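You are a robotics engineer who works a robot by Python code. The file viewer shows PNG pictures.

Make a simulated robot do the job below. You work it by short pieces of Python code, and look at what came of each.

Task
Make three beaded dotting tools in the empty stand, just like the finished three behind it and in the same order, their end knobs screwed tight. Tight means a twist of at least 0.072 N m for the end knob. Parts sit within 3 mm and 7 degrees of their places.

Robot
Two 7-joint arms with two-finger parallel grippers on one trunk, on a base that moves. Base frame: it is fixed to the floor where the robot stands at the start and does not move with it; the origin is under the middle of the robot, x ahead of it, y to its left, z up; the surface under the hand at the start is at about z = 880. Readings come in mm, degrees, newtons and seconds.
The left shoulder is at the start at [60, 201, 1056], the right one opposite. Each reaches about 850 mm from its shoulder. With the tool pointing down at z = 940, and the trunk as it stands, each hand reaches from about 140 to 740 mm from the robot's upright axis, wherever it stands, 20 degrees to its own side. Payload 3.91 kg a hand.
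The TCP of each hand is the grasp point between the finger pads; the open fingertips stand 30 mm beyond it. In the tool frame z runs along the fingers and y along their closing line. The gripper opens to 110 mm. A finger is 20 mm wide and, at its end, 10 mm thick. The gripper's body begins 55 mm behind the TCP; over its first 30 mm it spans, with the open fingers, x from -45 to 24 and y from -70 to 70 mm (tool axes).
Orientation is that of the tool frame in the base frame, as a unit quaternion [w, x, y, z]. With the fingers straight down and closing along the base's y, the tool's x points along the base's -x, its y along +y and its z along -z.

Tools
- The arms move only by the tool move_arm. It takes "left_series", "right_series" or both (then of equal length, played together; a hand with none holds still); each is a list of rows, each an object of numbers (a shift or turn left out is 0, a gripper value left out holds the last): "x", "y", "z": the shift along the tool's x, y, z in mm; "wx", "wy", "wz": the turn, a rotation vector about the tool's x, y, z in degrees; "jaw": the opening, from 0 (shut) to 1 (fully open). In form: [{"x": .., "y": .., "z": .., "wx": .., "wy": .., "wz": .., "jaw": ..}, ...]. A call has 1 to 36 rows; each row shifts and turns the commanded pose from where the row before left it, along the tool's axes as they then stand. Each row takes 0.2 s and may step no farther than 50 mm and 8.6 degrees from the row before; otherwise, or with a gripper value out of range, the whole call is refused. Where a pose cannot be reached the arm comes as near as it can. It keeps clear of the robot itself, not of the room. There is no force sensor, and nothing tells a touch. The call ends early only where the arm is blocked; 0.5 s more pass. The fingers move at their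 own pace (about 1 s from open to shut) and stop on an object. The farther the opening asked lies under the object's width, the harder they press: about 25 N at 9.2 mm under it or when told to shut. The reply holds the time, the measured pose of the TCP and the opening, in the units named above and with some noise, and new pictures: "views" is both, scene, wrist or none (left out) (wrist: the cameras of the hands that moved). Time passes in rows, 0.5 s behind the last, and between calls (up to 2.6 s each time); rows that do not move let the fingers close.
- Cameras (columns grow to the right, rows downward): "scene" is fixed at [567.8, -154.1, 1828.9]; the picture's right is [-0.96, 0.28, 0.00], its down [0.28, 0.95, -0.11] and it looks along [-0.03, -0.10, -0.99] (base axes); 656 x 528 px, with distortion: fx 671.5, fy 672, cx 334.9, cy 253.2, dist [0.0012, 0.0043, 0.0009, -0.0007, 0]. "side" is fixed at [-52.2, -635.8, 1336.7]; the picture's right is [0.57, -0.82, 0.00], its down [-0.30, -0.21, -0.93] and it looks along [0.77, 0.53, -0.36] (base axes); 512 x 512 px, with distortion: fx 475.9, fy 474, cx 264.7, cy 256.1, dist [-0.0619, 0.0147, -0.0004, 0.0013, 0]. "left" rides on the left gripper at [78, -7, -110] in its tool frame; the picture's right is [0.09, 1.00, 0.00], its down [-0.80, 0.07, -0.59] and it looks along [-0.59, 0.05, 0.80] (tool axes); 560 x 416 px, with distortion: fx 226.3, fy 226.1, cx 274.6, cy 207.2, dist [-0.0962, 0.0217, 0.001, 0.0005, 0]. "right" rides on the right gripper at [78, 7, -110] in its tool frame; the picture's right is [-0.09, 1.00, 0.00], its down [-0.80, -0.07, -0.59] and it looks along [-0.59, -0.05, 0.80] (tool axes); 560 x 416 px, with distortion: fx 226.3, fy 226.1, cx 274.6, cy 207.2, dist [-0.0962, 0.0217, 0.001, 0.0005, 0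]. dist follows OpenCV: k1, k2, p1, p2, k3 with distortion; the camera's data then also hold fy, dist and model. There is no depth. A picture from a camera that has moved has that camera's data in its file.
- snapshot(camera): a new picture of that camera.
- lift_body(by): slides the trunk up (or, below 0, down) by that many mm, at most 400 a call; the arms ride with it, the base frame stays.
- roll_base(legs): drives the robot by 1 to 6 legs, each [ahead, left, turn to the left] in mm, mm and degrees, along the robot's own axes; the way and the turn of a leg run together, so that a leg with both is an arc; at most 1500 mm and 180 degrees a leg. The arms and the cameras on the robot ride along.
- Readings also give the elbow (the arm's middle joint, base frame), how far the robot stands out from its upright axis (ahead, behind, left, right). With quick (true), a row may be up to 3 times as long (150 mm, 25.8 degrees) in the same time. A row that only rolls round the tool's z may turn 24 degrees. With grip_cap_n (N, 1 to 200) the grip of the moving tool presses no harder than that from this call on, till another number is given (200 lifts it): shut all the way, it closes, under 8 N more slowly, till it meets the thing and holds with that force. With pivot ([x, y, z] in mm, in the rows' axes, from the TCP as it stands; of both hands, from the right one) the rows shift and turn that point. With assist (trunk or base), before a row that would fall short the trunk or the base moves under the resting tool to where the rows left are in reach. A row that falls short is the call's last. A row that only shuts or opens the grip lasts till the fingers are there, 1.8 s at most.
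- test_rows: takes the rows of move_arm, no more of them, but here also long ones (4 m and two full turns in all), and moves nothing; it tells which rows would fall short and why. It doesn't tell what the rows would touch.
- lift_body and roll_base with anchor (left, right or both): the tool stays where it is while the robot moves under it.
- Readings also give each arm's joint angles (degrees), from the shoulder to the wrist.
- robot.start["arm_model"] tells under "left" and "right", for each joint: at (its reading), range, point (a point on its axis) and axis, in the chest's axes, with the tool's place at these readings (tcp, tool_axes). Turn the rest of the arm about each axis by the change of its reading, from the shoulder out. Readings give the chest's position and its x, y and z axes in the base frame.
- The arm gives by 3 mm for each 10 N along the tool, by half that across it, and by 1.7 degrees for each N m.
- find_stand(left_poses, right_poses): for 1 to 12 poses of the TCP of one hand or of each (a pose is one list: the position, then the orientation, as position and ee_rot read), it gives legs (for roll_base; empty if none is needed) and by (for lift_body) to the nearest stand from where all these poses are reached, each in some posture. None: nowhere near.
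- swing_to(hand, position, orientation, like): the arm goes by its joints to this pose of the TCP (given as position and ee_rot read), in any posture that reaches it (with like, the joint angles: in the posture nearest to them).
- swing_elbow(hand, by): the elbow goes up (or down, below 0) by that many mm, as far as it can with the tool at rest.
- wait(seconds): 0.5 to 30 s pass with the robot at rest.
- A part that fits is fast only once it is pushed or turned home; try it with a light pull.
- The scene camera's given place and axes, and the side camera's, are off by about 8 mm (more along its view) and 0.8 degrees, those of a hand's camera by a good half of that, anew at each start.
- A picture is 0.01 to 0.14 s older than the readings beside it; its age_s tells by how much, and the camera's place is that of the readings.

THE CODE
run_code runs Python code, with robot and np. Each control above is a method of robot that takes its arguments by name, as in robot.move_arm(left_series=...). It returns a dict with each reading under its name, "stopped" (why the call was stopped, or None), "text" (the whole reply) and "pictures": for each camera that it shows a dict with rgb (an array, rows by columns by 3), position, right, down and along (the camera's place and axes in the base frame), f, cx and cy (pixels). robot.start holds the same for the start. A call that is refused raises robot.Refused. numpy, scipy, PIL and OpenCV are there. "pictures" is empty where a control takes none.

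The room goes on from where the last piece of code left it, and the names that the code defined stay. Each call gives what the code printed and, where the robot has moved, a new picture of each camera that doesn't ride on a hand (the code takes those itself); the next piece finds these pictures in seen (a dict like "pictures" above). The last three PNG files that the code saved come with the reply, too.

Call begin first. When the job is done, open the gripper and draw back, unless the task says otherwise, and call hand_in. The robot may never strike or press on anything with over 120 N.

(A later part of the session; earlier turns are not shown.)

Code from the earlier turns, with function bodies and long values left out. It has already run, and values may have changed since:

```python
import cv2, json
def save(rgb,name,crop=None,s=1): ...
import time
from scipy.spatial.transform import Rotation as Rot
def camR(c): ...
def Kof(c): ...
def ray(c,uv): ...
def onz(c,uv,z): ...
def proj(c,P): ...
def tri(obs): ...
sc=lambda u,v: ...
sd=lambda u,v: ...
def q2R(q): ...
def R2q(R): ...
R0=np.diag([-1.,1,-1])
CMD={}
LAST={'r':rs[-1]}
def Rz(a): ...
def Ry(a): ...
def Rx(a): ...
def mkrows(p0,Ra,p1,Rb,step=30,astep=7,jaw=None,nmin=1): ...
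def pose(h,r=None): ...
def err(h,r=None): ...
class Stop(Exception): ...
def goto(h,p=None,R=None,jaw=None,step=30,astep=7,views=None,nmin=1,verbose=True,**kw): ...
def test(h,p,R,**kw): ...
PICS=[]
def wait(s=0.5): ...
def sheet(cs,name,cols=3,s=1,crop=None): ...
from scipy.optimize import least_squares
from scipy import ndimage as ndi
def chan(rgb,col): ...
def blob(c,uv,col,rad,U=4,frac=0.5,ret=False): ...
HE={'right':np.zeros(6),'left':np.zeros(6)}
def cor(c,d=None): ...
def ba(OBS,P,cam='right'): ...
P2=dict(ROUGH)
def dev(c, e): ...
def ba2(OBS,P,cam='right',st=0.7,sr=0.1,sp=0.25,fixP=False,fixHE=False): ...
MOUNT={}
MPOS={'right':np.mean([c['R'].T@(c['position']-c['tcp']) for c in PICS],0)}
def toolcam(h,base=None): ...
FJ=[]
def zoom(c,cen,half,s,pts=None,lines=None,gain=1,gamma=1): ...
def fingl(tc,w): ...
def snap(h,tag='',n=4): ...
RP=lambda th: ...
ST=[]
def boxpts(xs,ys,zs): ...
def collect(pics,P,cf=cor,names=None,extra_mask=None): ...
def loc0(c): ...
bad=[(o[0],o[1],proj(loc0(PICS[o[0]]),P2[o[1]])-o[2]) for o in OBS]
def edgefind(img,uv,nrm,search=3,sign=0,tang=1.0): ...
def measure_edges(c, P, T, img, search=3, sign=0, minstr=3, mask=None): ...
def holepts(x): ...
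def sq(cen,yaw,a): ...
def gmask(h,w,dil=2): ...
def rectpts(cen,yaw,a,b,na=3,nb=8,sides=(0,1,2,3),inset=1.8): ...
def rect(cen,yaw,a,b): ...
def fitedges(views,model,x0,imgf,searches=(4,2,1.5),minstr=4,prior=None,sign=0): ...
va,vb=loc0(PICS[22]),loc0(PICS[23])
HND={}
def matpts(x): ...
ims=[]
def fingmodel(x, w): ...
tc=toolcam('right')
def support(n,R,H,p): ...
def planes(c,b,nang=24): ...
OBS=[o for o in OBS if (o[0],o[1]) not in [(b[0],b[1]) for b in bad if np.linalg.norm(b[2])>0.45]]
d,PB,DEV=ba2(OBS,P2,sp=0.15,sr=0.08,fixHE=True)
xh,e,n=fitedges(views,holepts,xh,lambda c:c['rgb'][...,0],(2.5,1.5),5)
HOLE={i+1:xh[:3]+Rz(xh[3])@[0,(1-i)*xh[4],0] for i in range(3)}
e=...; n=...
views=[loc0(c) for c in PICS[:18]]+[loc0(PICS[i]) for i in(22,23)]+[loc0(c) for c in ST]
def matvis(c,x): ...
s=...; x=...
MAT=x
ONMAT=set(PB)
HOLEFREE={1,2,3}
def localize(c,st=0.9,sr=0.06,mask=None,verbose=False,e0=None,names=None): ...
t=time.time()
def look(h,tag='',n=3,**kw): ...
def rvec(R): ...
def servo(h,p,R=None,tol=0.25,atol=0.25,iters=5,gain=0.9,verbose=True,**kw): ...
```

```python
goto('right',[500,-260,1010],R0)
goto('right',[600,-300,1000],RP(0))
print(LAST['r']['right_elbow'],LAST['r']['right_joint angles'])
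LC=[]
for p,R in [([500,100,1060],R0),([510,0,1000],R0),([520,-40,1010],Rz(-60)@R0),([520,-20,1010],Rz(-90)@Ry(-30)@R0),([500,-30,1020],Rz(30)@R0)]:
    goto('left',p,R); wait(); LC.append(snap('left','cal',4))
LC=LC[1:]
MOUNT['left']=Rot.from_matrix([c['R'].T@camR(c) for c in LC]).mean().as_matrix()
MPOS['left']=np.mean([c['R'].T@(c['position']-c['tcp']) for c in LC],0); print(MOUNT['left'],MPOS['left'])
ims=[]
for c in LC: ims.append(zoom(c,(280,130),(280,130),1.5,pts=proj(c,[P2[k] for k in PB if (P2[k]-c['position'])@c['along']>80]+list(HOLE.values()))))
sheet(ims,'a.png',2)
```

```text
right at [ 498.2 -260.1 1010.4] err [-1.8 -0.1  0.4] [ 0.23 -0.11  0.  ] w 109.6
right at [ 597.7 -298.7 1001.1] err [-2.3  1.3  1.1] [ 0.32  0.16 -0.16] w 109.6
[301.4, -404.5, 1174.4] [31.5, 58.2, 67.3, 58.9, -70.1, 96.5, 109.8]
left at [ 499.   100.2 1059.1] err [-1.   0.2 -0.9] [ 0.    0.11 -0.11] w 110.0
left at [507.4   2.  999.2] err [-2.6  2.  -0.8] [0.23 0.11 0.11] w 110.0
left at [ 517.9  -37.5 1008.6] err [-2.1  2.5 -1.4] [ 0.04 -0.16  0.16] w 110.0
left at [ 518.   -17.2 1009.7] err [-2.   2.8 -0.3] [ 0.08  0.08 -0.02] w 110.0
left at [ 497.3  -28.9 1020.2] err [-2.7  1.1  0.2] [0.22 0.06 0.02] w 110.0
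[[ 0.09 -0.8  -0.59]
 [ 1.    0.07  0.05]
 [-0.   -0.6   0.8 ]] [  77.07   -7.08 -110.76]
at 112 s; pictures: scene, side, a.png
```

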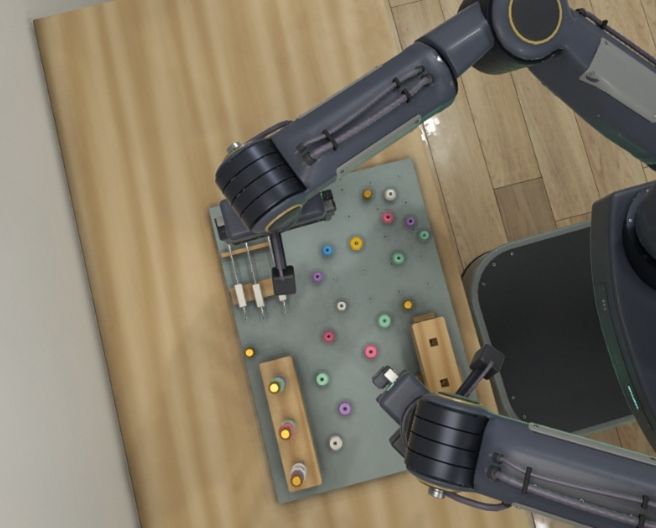

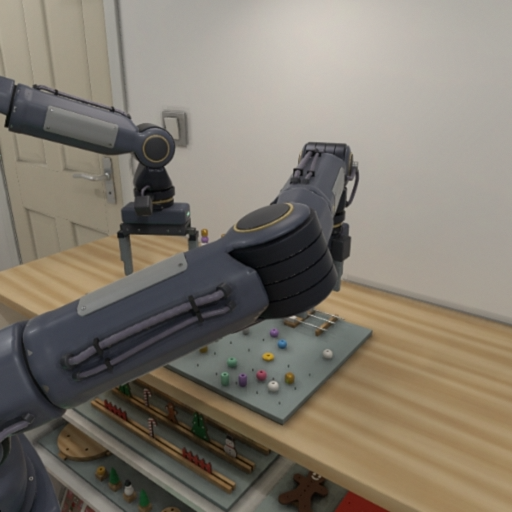

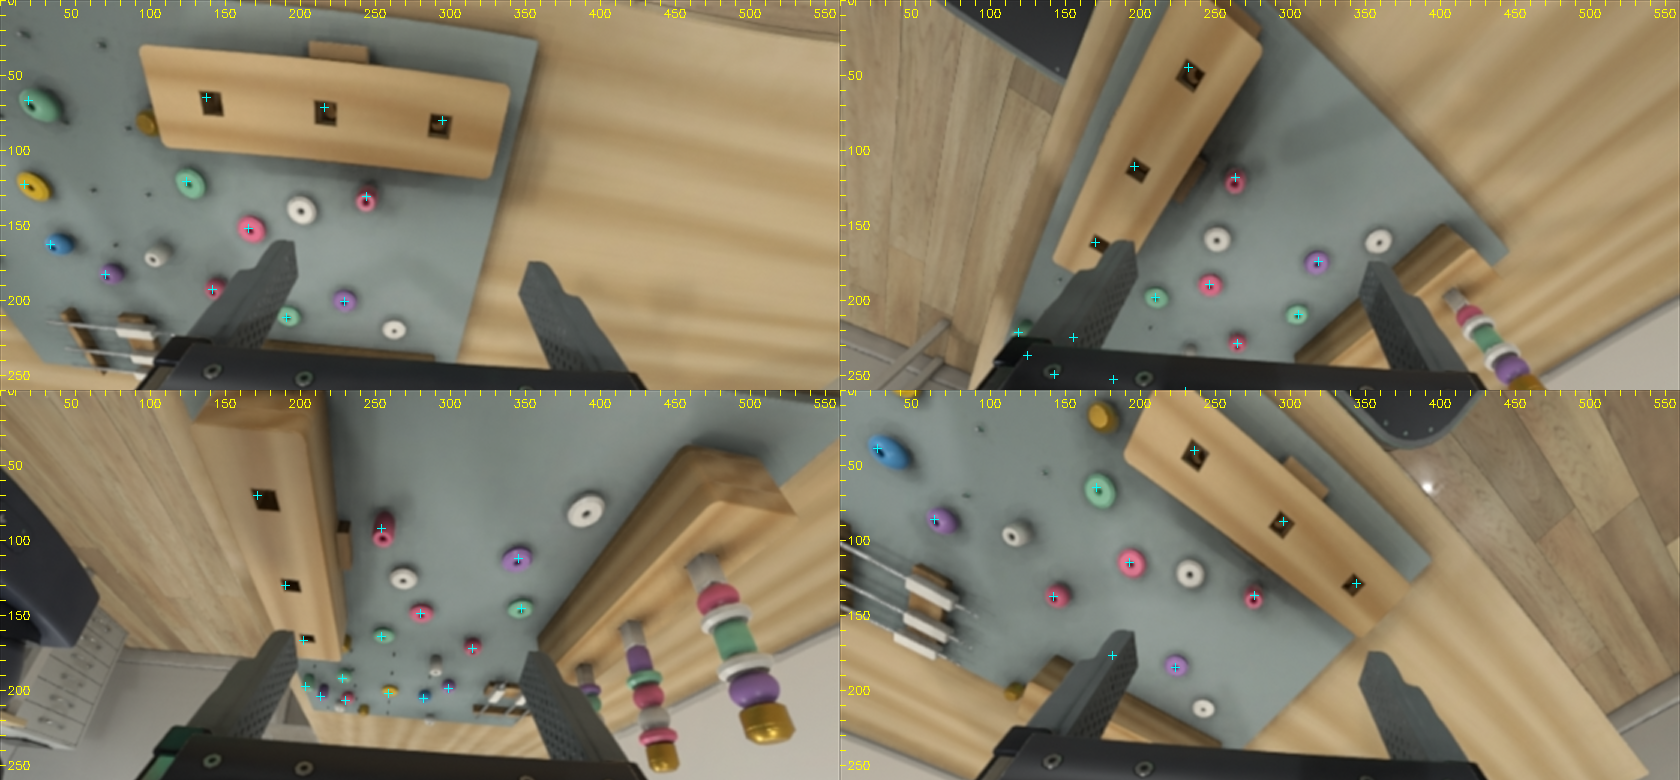

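```python
for c in LC:
    U_,_,Vt=np.linalg.svd(camR(c)); c['R']=U_@Vt@MOUNT['left'].T; c['tcp']=c['position']-c['R']@MPOS['left']
HE['left']=np.array([0,0,0,0,0,0.])
for it in range(3):
    OL=collect(LC,P2,cor,list(PB)); print(len(OL))
    d,_,DL=ba2(OL,P2,cam='left',sp=0.2,fixP=True); HE['left']=d
print(toolcam('left')['position'])
for c in LC: localize(c,st=1.5,sr=0.15,verbose=True)
def Rtool(z,x):
    z=np.array(z,float);z/=np.linalg.norm(z);x=np.array(x,float);x-=z*(x@z);x/=np.linalg.norm(x);return np.stack([x,np.cross(z,x),z],1)
RL=Rz(-10)@Rtool([0,-1,0],[-1,0,0])
def leftpose(cam,R): return np.array(cam)-R@toolcam('left')['position']
pL=leftpose([451,190,1000],RL); print(pL,RL)
goto('left',[500,150,1060],R0)
print(test('left',pL+[0,0,30],RL))
```

```text
27
rms px 0.13486833583872176 HE [ 1.44 -1.2  -5.83 -0.44 -0.23 -0.37] sd [0.6  0.63 0.46 0.11 0.1  0.09]
32
rms px 0.12832343099174398 HE [ 1.53 -1.08 -5.83 -0.42 -0.25 -0.37] sd [0.52 0.6  0.45 0.1  0.08 0.07]
32
rms px 0.12835709264742967 HE [ 1.53 -1.08 -5.83 -0.42 -0.25 -0.37] sd [0.52 0.6  0.45 0.1  0.08 0.07]
[  81.53   -5.94 -114.8 ]
loc (7, 48, 44) res 0.35 dev [ 0.01  0.33 -0.51 -0.03  0.12 -0.11] sd [0.09 0.08 0.17]
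loc (6, 43, 46) res 0.50 dev [-0.56  0.46 -1.09 -0.08 -0.1   0.02] sd [0.13 0.15 0.17]
loc (13, 44, 42) res 0.40 dev [-1.27  0.02  1.44 -0.04 -0.1   0.03] sd [0.14 0.12 0.14]
loc (6, 48, 36) res 0.29 dev [ 0.49  0.66 -0.02 -0.09  0.18  0.02] sd [0.12 0.13 0.15]
[511.36  62.78 994.06] [[-0.98  0.   -0.17]
 [ 0.17  0.   -0.98]
 [ 0.   -1.    0.  ]]
left at [ 498.6  152.6 1058.6] err [-1.4  2.6 -1.4] [ 0.11 -0.23  0.11] w 110.0
every row is in reach
at 114 s; pictures: scene, side
```

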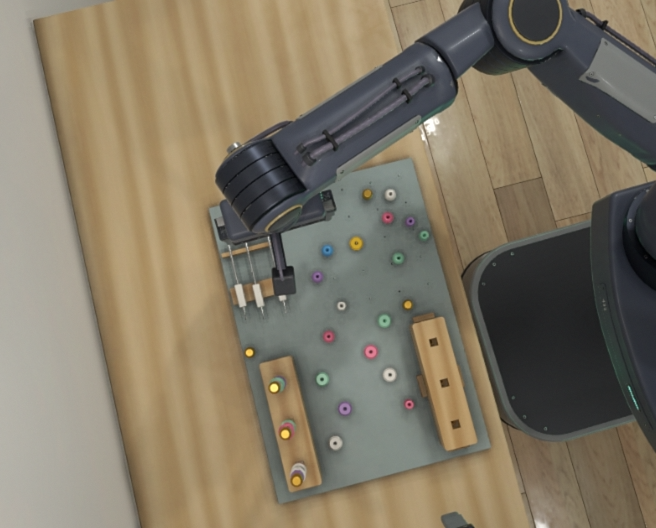

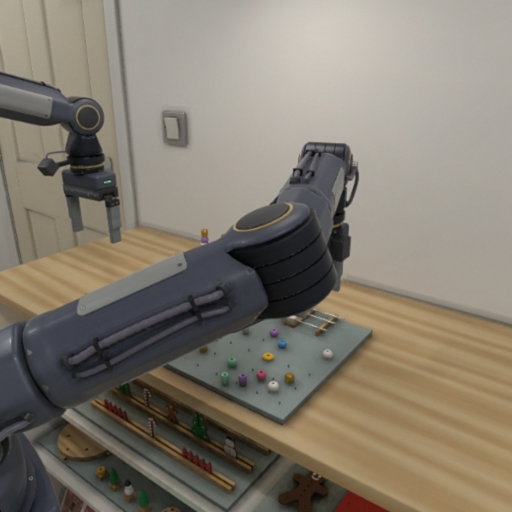

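```python
RL=Rz(-10)@Rtool([0,-np.cos(np.radians(15)),-np.sin(np.radians(15))],[-1,0,0])
pL=leftpose([451,170,1015],RL); print(pL)
goto('left',pL+[0,60,60],RL,jaw=0.0)
print(LAST['r']['left_elbow'],LAST['r']['left_joint angles'])
goto('left',pL+[0,20,10],RL); wait()
print(LAST['r']['left_elbow'],LAST['r']['left_joint angles'])
c=look('left',st=1.5,sr=0.15,verbose=True)
sheet([zoom(c,(280,130),(280,130),2.5,lines=[proj(c,sq(HOLE[k],xh[3],xh[5])) for k in HOLE])],'a.png')
```

```text
[512.3   48.15 979.55]
left at [ 509.8  112.6 1039.4] err [-2.5   4.45 -0.15] [ 0.15 -0.35  0.13] w 0.0
[283.8, 339.1, 1270.1] [13.9, 43.0, 6.0, 81.3, 46.7, 83.8, -34.1]
left at [510.2  70.7 988.5] err [-2.1   2.55 -1.05] [-0.24 -0.07  0.09] w 0.0
[308.0, 326.2, 1243.6] [12.3, 49.3, 7.0, 83.5, 47.8, 76.6, -38.8]
loc (9, 0, 49) res 0.28 dev [ 0.77  0.07 -0.81  0.19  0.1  -0.18] sd [0.25 0.34 0.26]
at 118 s; pictures: scene, side, a.png
```

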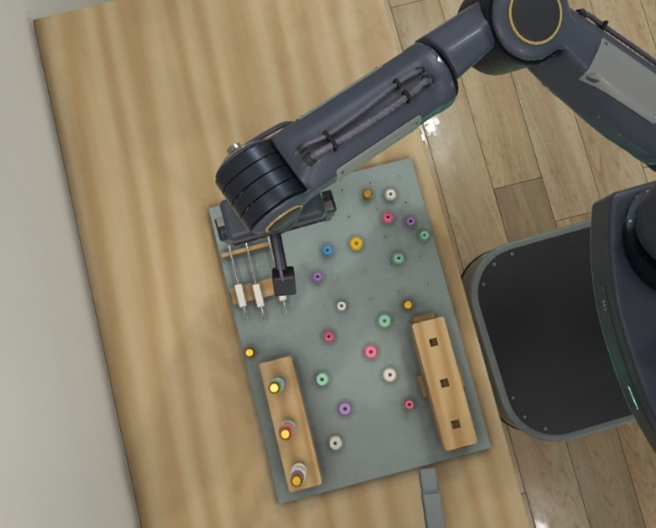

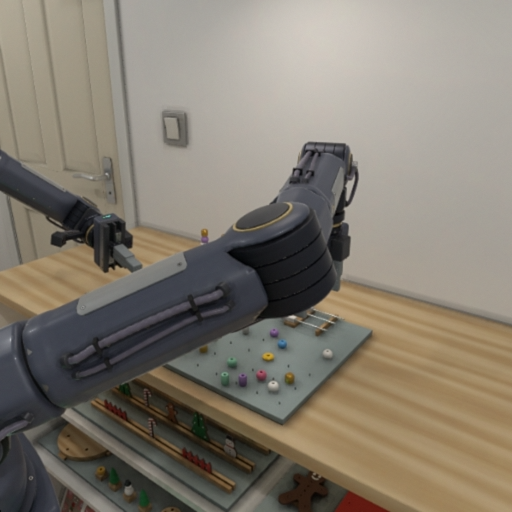

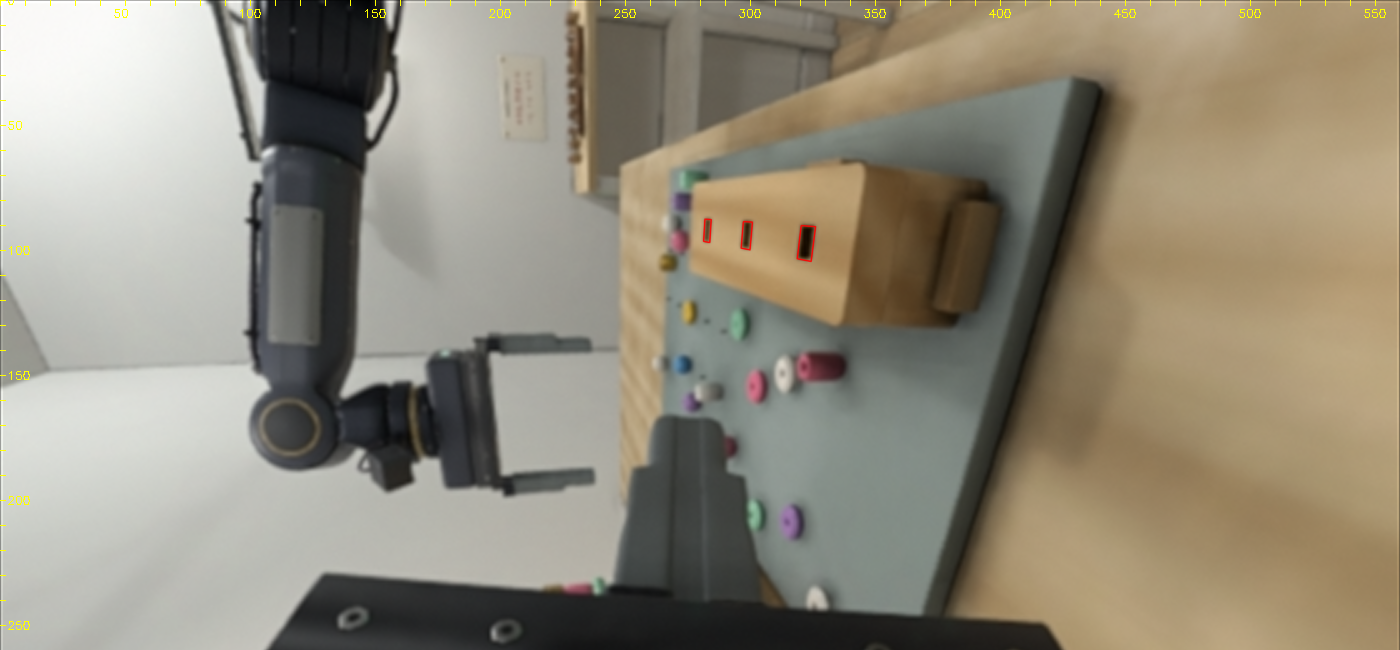

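```python
TH=45
def rodgrasp(k):
    h=HND[k]; Rr=Rz(h[3]); cen=np.array([h[0],h[1],905.0]); R=Rr@RP(TH)
    F=cen+Rr@[0,-3.9,3.4]; return F-30*R[:,2],R,cen
def fingers(c,w=None):
    w=c['w'] if w is None else w
    W=lambda P:np.array(P,float)@c['R'].T+c['tcp']
    return [(proj(c,W([[10,s*w/2,0],[10,s*w/2,30],[-10,s*w/2,30],[-10,s*w/2,0]])),(255,255,0)) for s in(1,-1)]
p,R,cen=rodgrasp(1); print(p)
goto('right',[p[0],p[1]-15,985],R,jaw=18/110)
print(LAST['r']['right_elbow'],LAST['r']['right_joint angles'])
goto('right',p+[0,0,16],R,step=15)
c=servo('right',p+[0,0,14],R)
sheet([zoom(c,(275,165),(70,65),7,lines=[proj(c,rect(x[:3],*x[3:])) for x in HND.values()]+fingers(c))],'a.png')
```

```text
[ 624.02 -250.45  929.61]
right at [ 622.  -265.2  986.3] err [-2.02  0.25  1.3 ] [ 0.08 -0.1  -0.24] w 18.0
[308.2, -429.0, 1080.9] [39.4, 71.8, 83.0, 46.0, -47.5, 92.9, 100.1]
right at [ 623.5 -250.5  946.3] err [-0.52 -0.05  0.69] [-0.   -0.33 -0.33] w 18.0
  servo 0 miss [ 1.61 -0.32 -2.49] [0.11 0.27 0.34] (10, 27, 35) sd [0.11 0.11 0.19]
  servo 1 miss [ 0.79 -0.06 -0.35] [-0.05 -0.35 -0.21] (10, 25, 34) sd [0.1  0.11 0.16]
  servo 2 miss [-0.26 -0.34 -0.07] [ 0.03  0.02 -0.26] (10, 23, 34) sd [0.11 0.11 0.17]
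  servo 3 miss [-0.41  0.09 -0.34] [0.06 0.06 0.3 ] (10, 25, 34) sd [0.11 0.12 0.16]
  servo 4 miss [0.54 0.34 0.49] [ 0.03  0.05 -0.08] (10, 23, 34) sd [0.11 0.12 0.2 ]
  servo 5 miss [-0.05 -0.61  0.59] [ 0.01 -0.04 -0.24] (10, 23, 35) sd [0.11 0.12 0.18]
at 123 s; pictures: scene, side, a.png
```

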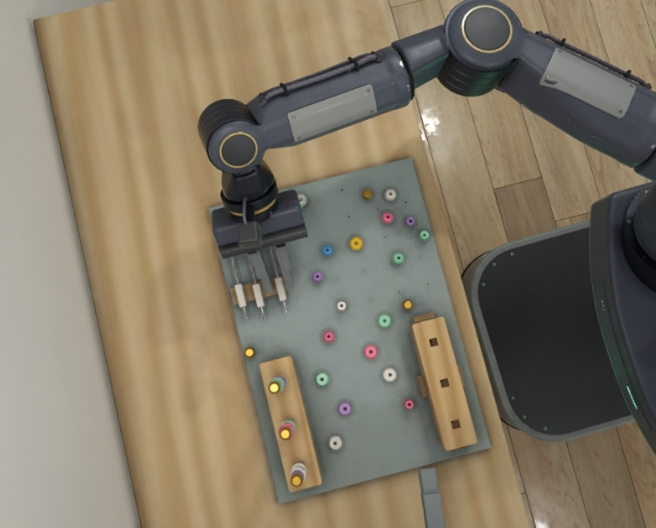

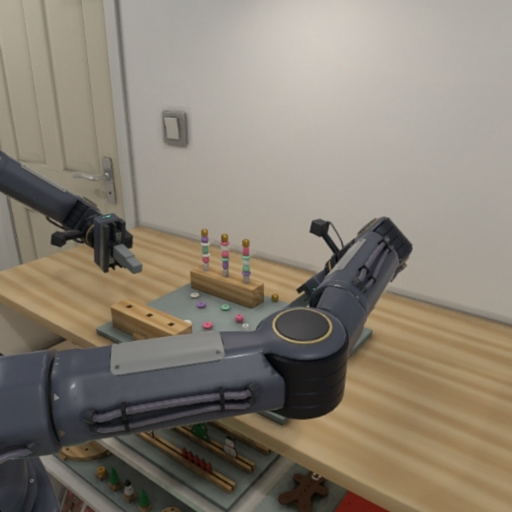

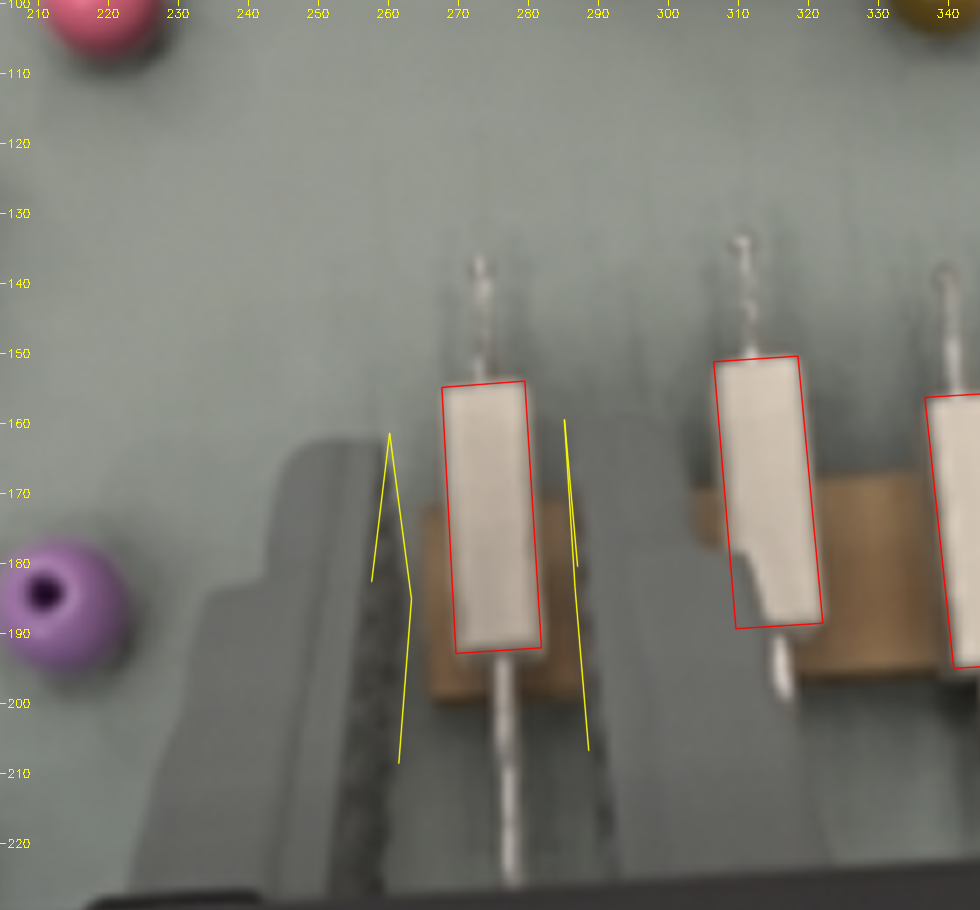

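```python
print(LAST['r']['right_elbow'])
goto('right',CMD['right'][0]+[0,0,6],verbose=False)
b0=CMD['right'][0].copy()
def rep(t):
    c=look('right'); print('%-10s'%t,'cmd',CMD['right'][0]-b0,'true',c['tcp']-b0,'read',pose('right')[0]-b0,'rot',rvec(c['R']@CMD['right'][1].T))
rep('start')
for i in range(3): wait(0.5); rep('wait')
for i in range(4): goto('right',verbose=False); rep('zero')
for d in [0.3,0.3,0.3,-0.3,-0.3,-0.3]:
    goto('right',CMD['right'][0]+[d,0,0],verbose=False); rep('x%+.1f'%d)
wait(1); rep('wait')
for d in [0.3,0.3,0.3,-0.3,-0.3,-0.3]:
    goto('right',CMD['right'][0]+[0,d,0],verbose=False); rep('y%+.1f'%d)
```

```text
[308.1, -429.1, 1061.5]
start      cmd [0. 0. 0.] true [-1.8   0.78  0.21] read [-0.36  1.1  -0.83] rot [-0.18 -0.    0.1 ]
wait       cmd [0. 0. 0.] true [-1.73  0.74 -0.1 ] read [-0.26  1.   -1.13] rot [-0.16  0.01  0.09]
wait       cmd [0. 0. 0.] true [-1.71  0.76 -0.12] read [-0.26  1.1  -1.23] rot [-0.17  0.01  0.1 ]
wait       cmd [0. 0. 0.] true [-1.73  0.72 -0.07] read [-0.26  1.   -1.23] rot [-0.16 -0.01  0.1 ]
zero       cmd [0. 0. 0.] true [-1.73  0.72 -0.07] read [-0.26  1.1  -1.23] rot [-0.16 -0.01  0.1 ]
zero       cmd [0. 0. 0.] true [-1.72  0.73 -0.08] read [-0.26  1.   -1.23] rot [-0.16 -0.    0.1 ]
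zero       cmd [0. 0. 0.] true [-1.73  0.74 -0.08] read [-0.26  1.   -1.23] rot [-0.17 -0.01  0.1 ]
zero       cmd [0. 0. 0.] true [-1.71  0.71 -0.07] read [-0.26  1.   -1.23] rot [-0.16 -0.01  0.1 ]
x+0.3      cmd [0.3 0.  0. ] true [-1.74  0.74 -0.11] read [-0.26  1.   -1.23] rot [-0.16 -0.    0.1 ]
x+0.3      cmd [0.6 0.  0. ] true [-1.27  1.57  0.09] read [-0.36  1.2   0.27] rot [-0.16 -0.02  0.11]
x+0.3      cmd [0.9 0.  0. ] true [-1.2   1.45 -0.04] read [-0.26  1.    0.17] rot [-0.15 -0.01  0.09]
x-0.3      cmd [0.6 0.  0. ] true [-1.01  1.42  0.06] read [-0.06  1.1   0.27] rot [-0.16 -0.01  0.11]
x-0.3      cmd [0.3 0.  0. ] true [-1.01  1.4   0.04] read [-0.06  1.    0.27] rot [-0.16 -0.01  0.1 ]
x-0.3      cmd [0. 0. 0.] true [-1.03  1.38  0.03] read [-0.06  1.    0.27] rot [-0.15 -0.01  0.1 ]
wait       cmd [0. 0. 0.] true [-1.03  1.36  0.05] read [-0.06  1.    0.27] rot [-0.15 -0.01  0.1 ]
y+0.3      cmd [0.  0.3 0. ] true [-1.81  1.3   0.11] read [-0.86  1.    0.27] rot [-0.15 -0.01  0.07]
y+0.3      cmd [0.  0.6 0. ] true [-1.65  1.17  0.13] read [-0.66  0.8   0.27] rot [-0.16 -0.02  0.1 ]
y+0.3      cmd [0.  0.9 0. ] true [-1.82  1.1   0.06] read [-0.66  0.8   0.27] rot [-0.14 -0.03  0.06]
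y-0.3      cmd [0.  0.6 0. ] true [-1.82  1.13  0.05] read [-0.66  0.9   0.27] rot [-0.14 -0.03  0.06]
y-0.3      cmd [0.  0.3 0. ] true [-1.65  1.17  0.06] read [-0.66  0.8   0.27] rot [-0.15 -0.    0.09]
y-0.3      cmd [0. 0. 0.] true [-1.85  1.1   0.07] read [-0.66  0.8   0.27] rot [-0.14 -0.04  0.05]
at 132 s; pictures: scene, side
```

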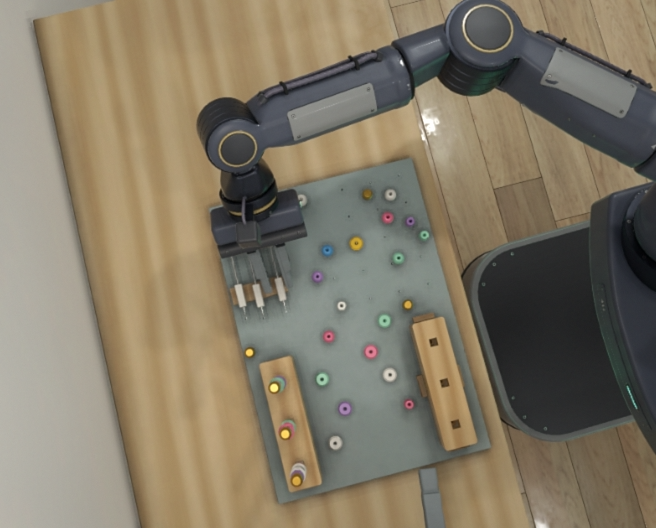

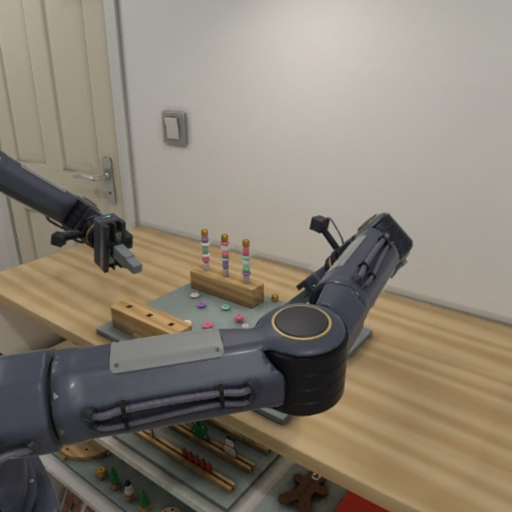

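```python
def moveby(h,d,**kw): 
    kw.setdefault('verbose',False); return goto(h,CMD[h][0]+np.array(d,float),**kw)
p,R,cen=rodgrasp(1)
c=look('right'); moveby('right',p+[0,0,5]-c['tcp'],step=8)
c=look('right'); print(p-c['tcp']); moveby('right',p+[0,0,0.3]-c['tcp'],step=4)
c=servo('right',p,R,tol=0.6,atol=0.5,gain=0.7,iters=3)
goto('right',jaw=0,grip_cap_n=25); wait(0.5); print(LAST['r']['right_width'])
cg=look('right',n=6,verbose=True); print(cg['tcp']-p)
sheet([zoom(cg,(275,170),(60,55),8,lines=[proj(cg,rect(x[:3],*x[3:])) for x in HND.values()]+fingers(cg))],'a.png')
```

```text
[-0.55  0.66 -4.14]
  servo 0 miss [ 0.43  0.39 -0.75] [-0.09 -0.05 -0.2 ] (8, 0, 32) sd [0.09 0.12 0.16]
  servo 1 miss [ 0.02 -0.38 -0.58] [-0.12 -0.11 -0.22] (8, 0, 32) sd [0.09 0.12 0.18]
right at [ 624.3 -249.7  929.7] err [-1.32  0.91 -0.5 ] [-0.    0.12 -0.28] w 8.8
8.7
loc (8, 0, 32) res 0.18 dev [ 0.32  0.13  0.6   0.13 -0.08 -0.  ] sd [0.09 0.12 0.2 ]
[-0.12  0.23  0.52]
at 135 s; pictures: scene, side, a.png
```

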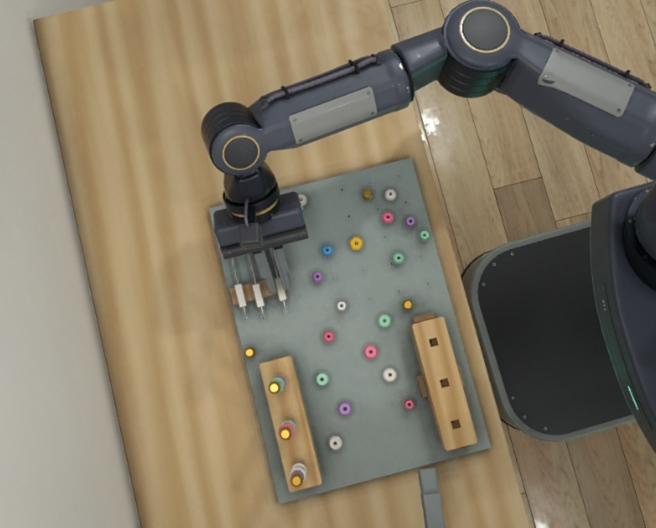

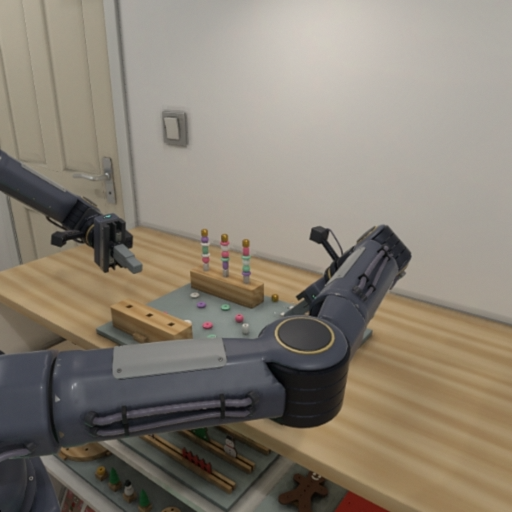

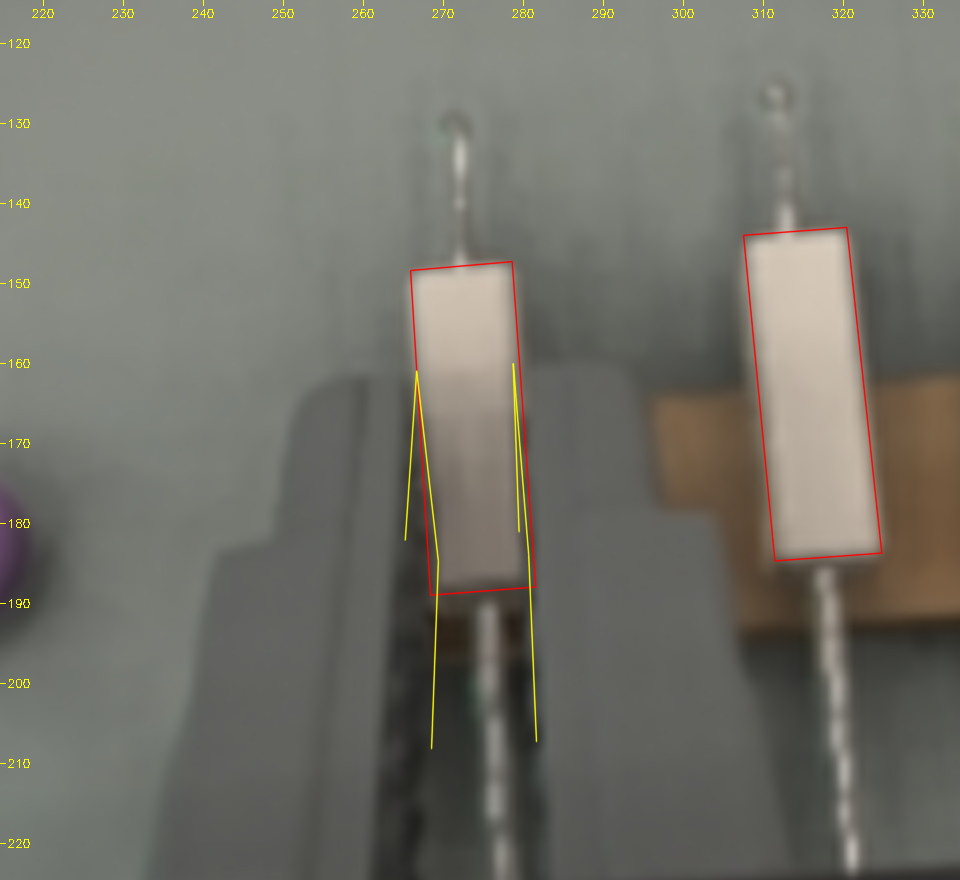

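```python
def inhand_from(cg,k):
    h=HND[k]; Rr=Rz(h[3])@np.array([[0,1,0],[0,0,-1],[-1,0,0.]]); cen=np.array([h[0],h[1],905.0])
    t=cg['R'].T@(cen-cg['tcp']); return [t,cg['R'].T@Rr]
IH=inhand_from(cg,1); print(IH)
def hbox(cen,R,a=10,l=32):
    V=lambda P:np.array(P,float)@R.T+cen
    L=[V([[sx*a/2,sy*a/2,sz*l/2] for sx,sy in[(1,1),(-1,1),(-1,-1),(1,-1),(1,1)]]) for sz in(1,-1)]
    L+=[V([[sx*a/2,sy*a/2,-l/2],[sx*a/2,sy*a/2,l/2]]) for sx,sy in[(1,1),(-1,1),(-1,-1),(1,-1)]]
    return L+[V([[0,0,l/2],[0,0,l/2+72]]),V([[0,0,-l/2],[0,0,-l/2-18]])]
def rodworld(c): return c['tcp']+c['R']@IH[0],c['R']@IH[1]
moveby('right',[0,0,10],step=5); moveby('right',[0,0,50],step=15)
c1=look('right',n=6)
RI=Rz(xh[3])@IH[1].T
goto('right',[560,-260,1030],step=20)
goto('right',[520,-220,1030],RI,astep=5); print(LAST['r']['right_elbow'],LAST['r']['right_joint angles'])
def tcp_for(hole,dz,R=None,off=(0,0)):
    R=RI if R is None else R
    bottom=IH[0]+IH[1]@[0,0,-16]
    return HOLE[hole]+[off[0],off[1],dz]-R@bottom
goto('right',tcp_for(3,45),RI,step=20); print(LAST['r']['right_elbow'],LAST['r']['right_joint angles'])
wait()
c2=look('right',n=6,verbose=True); cl=look('left',n=6,st=1.5,sr=0.15,verbose=True)
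sheet([zoom(c,(275,170),(45,60),7,lines=[proj(c,L) for L in hbox(*rodworld(c))[:6]]) for c in(c1,c2)],'a.png',2)
sheet([zoom(cl,proj(cl,rodworld(c2)[0]),(80,50),7,lines=[proj(cl,L) for L in hbox(*rodworld(c2))])],'b.png',2)
```

```text
[array([-0.26,  0.05, 35.36]), array([[-0.71,  0.01, -0.71],
       [ 0.  ,  1.  ,  0.01],
       [ 0.71,  0.  , -0.71]])]
right at [ 557.7 -258.2 1029.6] err [-2.3  1.8 -0.4] [-0.08  0.04 -0.32] w 8.7
right at [ 518.5 -217.5 1028.6] err [-1.5  2.5 -1.4] [-0.02  0.2  -0.01] w 8.7
[199.4, -472.7, 1198.9] [55.8, 46.9, 86.9, 118.0, -104.3, 64.5, 69.2]
right at [ 418.7  -97.3 1019.2] err [-2.15  2.12 -0.75] [-0.1   0.31 -0.41] w 8.7
[268.9, -400.8, 1234.4] [30.7, 45.1, 83.0, 132.2, -102.4, 81.4, 99.4]
loc (11, 48, 54) res 0.32 dev [-0.35  0.33  0.41 -0.05  0.04  0.1 ] sd [0.12 0.1  0.08]
loc (9, 0, 49) res 0.24 dev [ 0.84  0.01 -0.8   0.19  0.12 -0.2 ] sd [0.27 0.37 0.27]
at 146 s; pictures: scene, side, a.png, b.png
```

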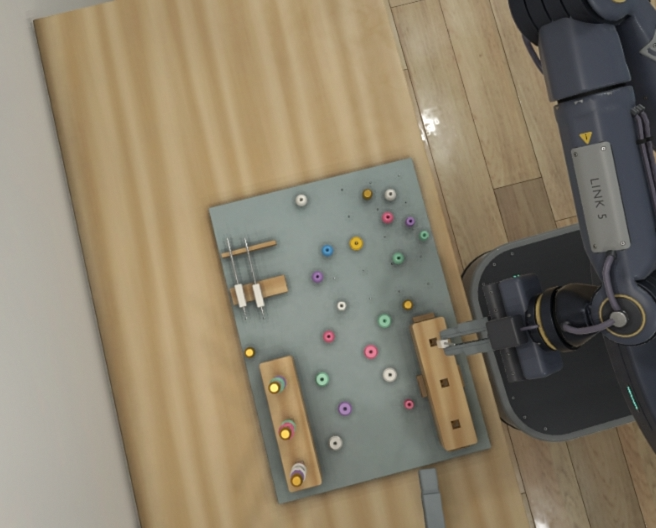

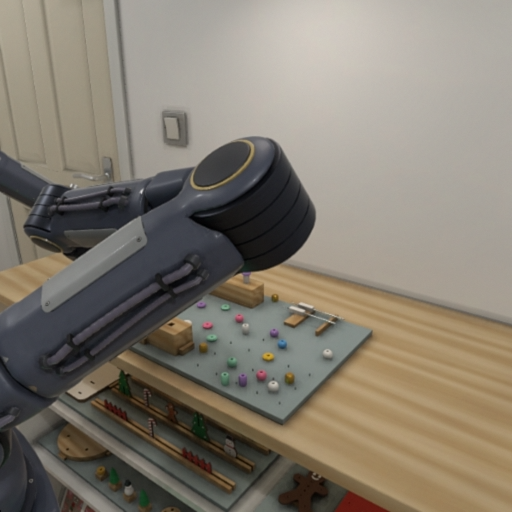

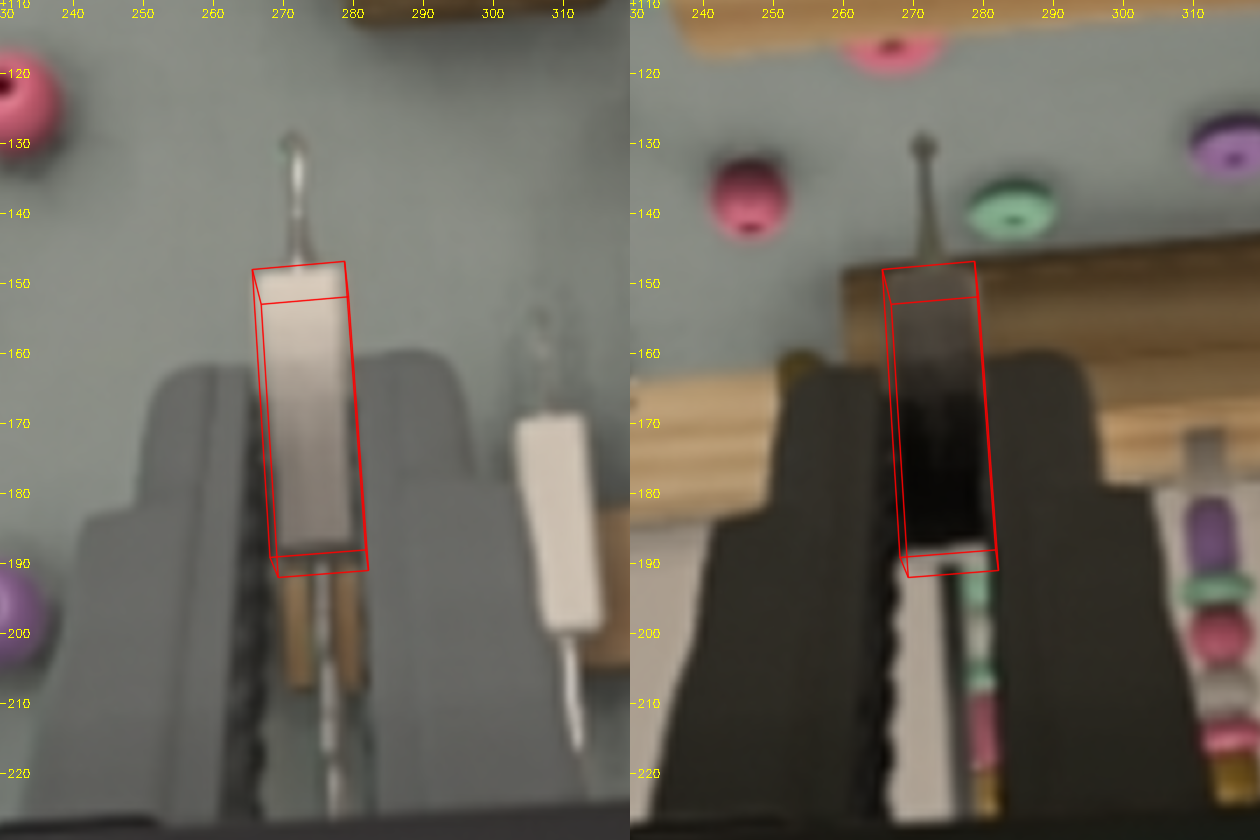

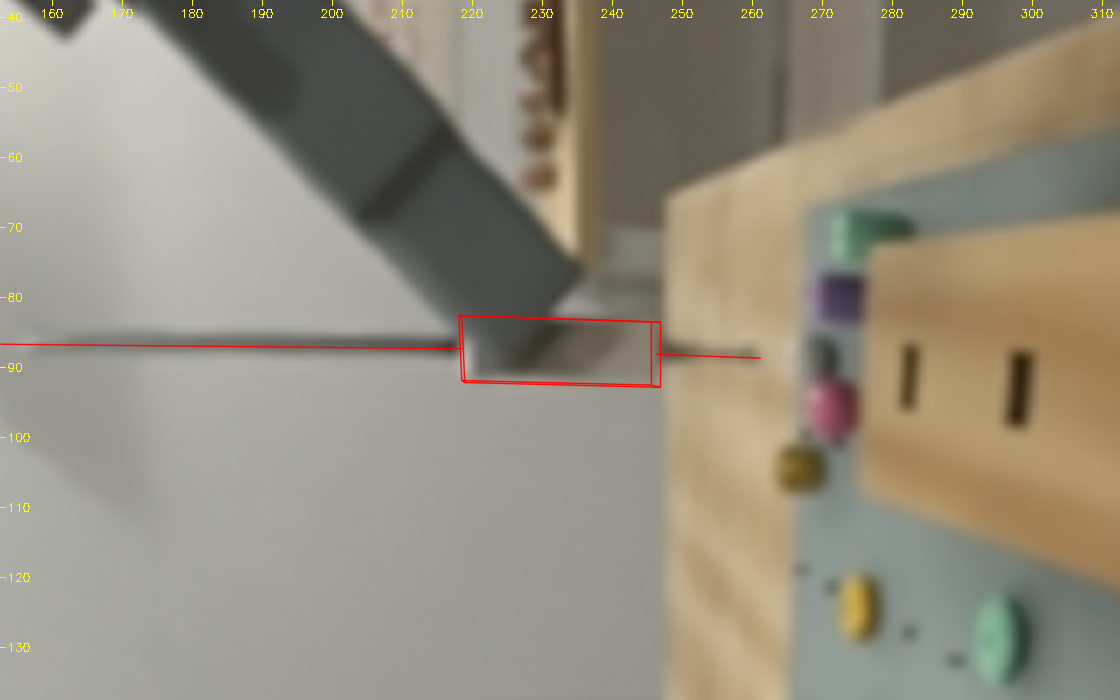

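```python
goto('left',leftpose([451,75,1025],RL),RL,step=20)
def heldmask(c,extra=3):
    m=np.zeros((416,560),np.uint8)
    cen,R=rodworld(c) if c['cam']=='right' else rodworld(LASTC['right'])
    P=boxpts([-7,7],[-7,7],[-36,90])@R.T+cen
    cv2.fillConvexPoly(m,cv2.convexHull(np.round(proj(c,P)).astype(np.int32)),1)
    return m>0
LASTC={'right':c2}
HM=heldmask(c2)
c=servo('right',tcp_for(3,25),RI,tol=0.7,atol=0.3,iters=1,mask=HM) if 0 else None
c=look('right',mask=HM); goto('right',CMD['right'][0]+tcp_for(3,24)-c['tcp'],RI@c['R'].T@CMD['right'][1],step=8)
c=look('right',mask=HM); print(tcp_for(3,24)-c['tcp'])
moveby('right',tcp_for(3,6)-c['tcp'],step=5); wait()
def both(hole,sv=True):
    c=look('right',n=8,mask=HM,verbose=True); LASTC['right']=c
    cl=look('left',n=8,st=1.5,sr=0.15)
    cen,R=rodworld(c); bot=cen+R@[0,0,-16]
    print('bottom-hole',bot-HOLE[hole],'tilt',rvec(R@Rz(xh[3]).T))
    a=zoom(c,proj(c,HOLE[hole])+[0,10],(22,28),12,lines=[(proj(c,sq(HOLE[hole],xh[3],xh[5])),(0,255,0)),proj(c,hbox(cen,R)[1])],gamma=0.7)
    b=zoom(cl,proj(cl,HOLE[hole])+[-14,0],(30,22),12,lines=[(proj(cl,sq(HOLE[hole],xh[3],xh[5])),(0,255,0)),proj(cl,hbox(cen,R)[1])],gamma=0.8)
    a0=zoom(c,proj(c,HOLE[hole])+[0,10],(22,28),12,gamma=0.7); b0=zoom(cl,proj(cl,HOLE[hole])+[-14,0],(30,22),12,gamma=0.8)
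    if sv: sheet([a,b,a0,b0],'a.png',2)
    return c,cl
c,cl=both(3)
```

```text
left at [510.6 -44.4 988.7] err [-1.7   2.45 -0.85] [-0.08 -0.1   0.25] w 0.0
right at [421.7 -98.7 999.2] err [-0.86  1.38  0.41] [-0.14  0.45 -0.24] w 8.7
[ 0.3  -0.66 -0.28]
loc (7, 0, 49) res 0.23 dev [ 0.47 -0.67  0.44  0.01  0.04  0.11] sd [0.16 0.26 0.13]
bottom-hole [0.76 0.42 5.87] tilt [ 0.33 -0.24 -0.05]
at 151 s; pictures: scene, side, a.png
```

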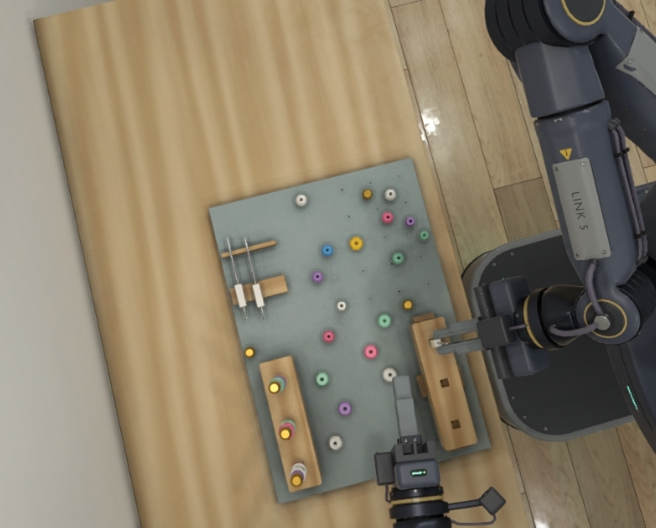

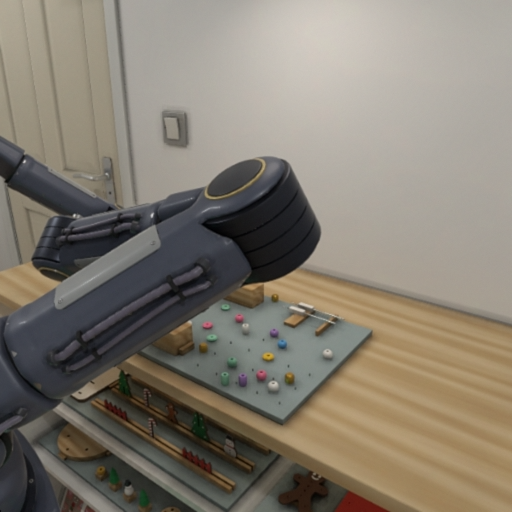

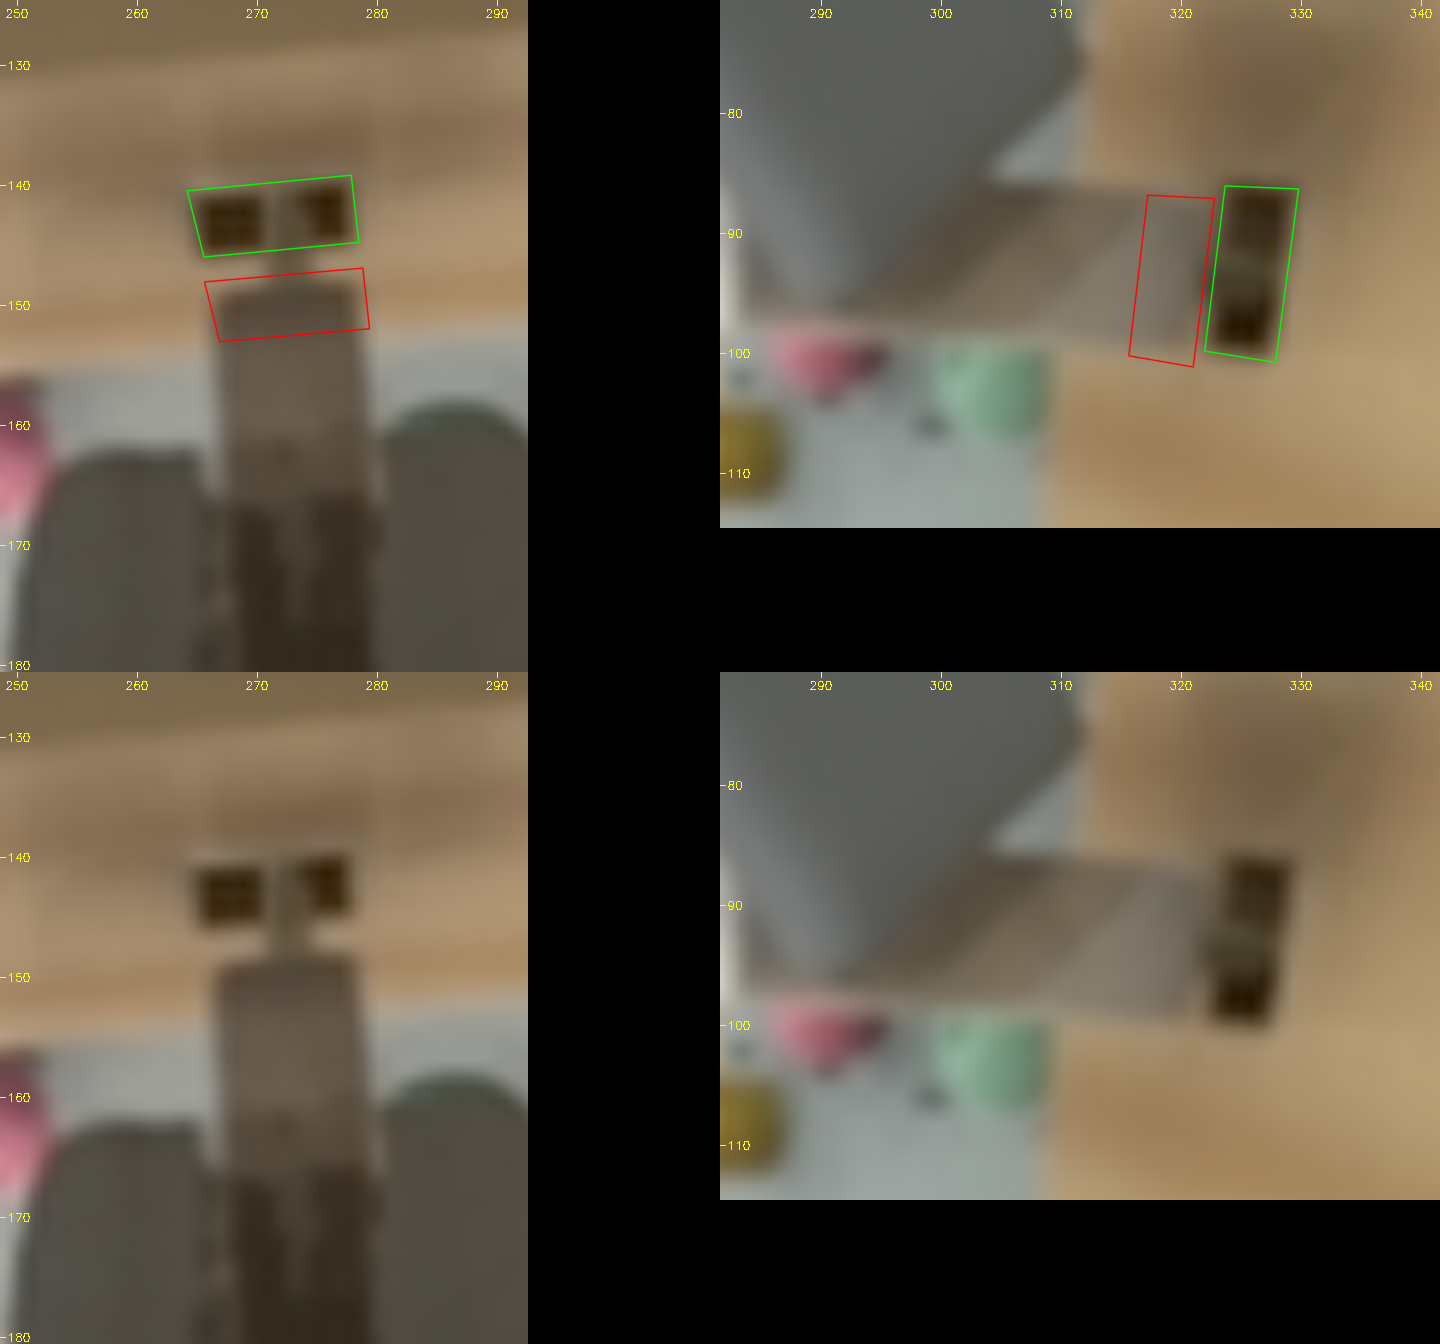

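```python
IH[0]=IH[0]+c['R'].T@np.array([-0.5,0,0])
def state(hole,n=3):
    c=look('right',n=n,mask=HM); LASTC['right']=c
    cen,R=rodworld(c); return cen+R@[0,0,-16]-HOLE[hole],rvec(R@Rz(xh[3]).T),c
def insert(hole,levels):
    for dz in levels:
        e,w,c=state(hole)
        d=np.array([0,0,dz])-e; 
        if e[2]<-0.8: d[:2]*=0.5
        moveby('right',d,step=1.5); wait(0.5)
        e2,w,c=state(hole); print('aim',dz,'now',e2,'tilt',w,'cmd-true',CMD['right'][0]-c['tcp'])
        if e2[2]-dz>1.0: print('does not follow'); return False
    return True
insert(3,[3,1.5,0.7])
c,cl=both(3)
```

```text
aim 3 now [-0.18 -0.59  2.82] tilt [ 0.27 -0.17 -0.06] cmd-true [ 1.57 -1.06 -0.06]
aim 1.5 now [-0.01 -0.11  1.2 ] tilt [ 0.27 -0.2  -0.06] cmd-true [ 1.55 -1.01  0.23]
aim 0.7 now [ 0.09 -0.06  1.35] tilt [ 0.26 -0.22 -0.08] cmd-true [ 1.44 -1.   -0.41]
loc (7, 0, 45) res 0.32 dev [ 0.92  0.07 -0.6  -0.04  0.19  0.08] sd [0.18 0.25 0.15]
bottom-hole [0.13 0.02 1.31] tilt [ 0.25 -0.21 -0.1 ]
at 154 s; pictures: scene, side, a.png
```

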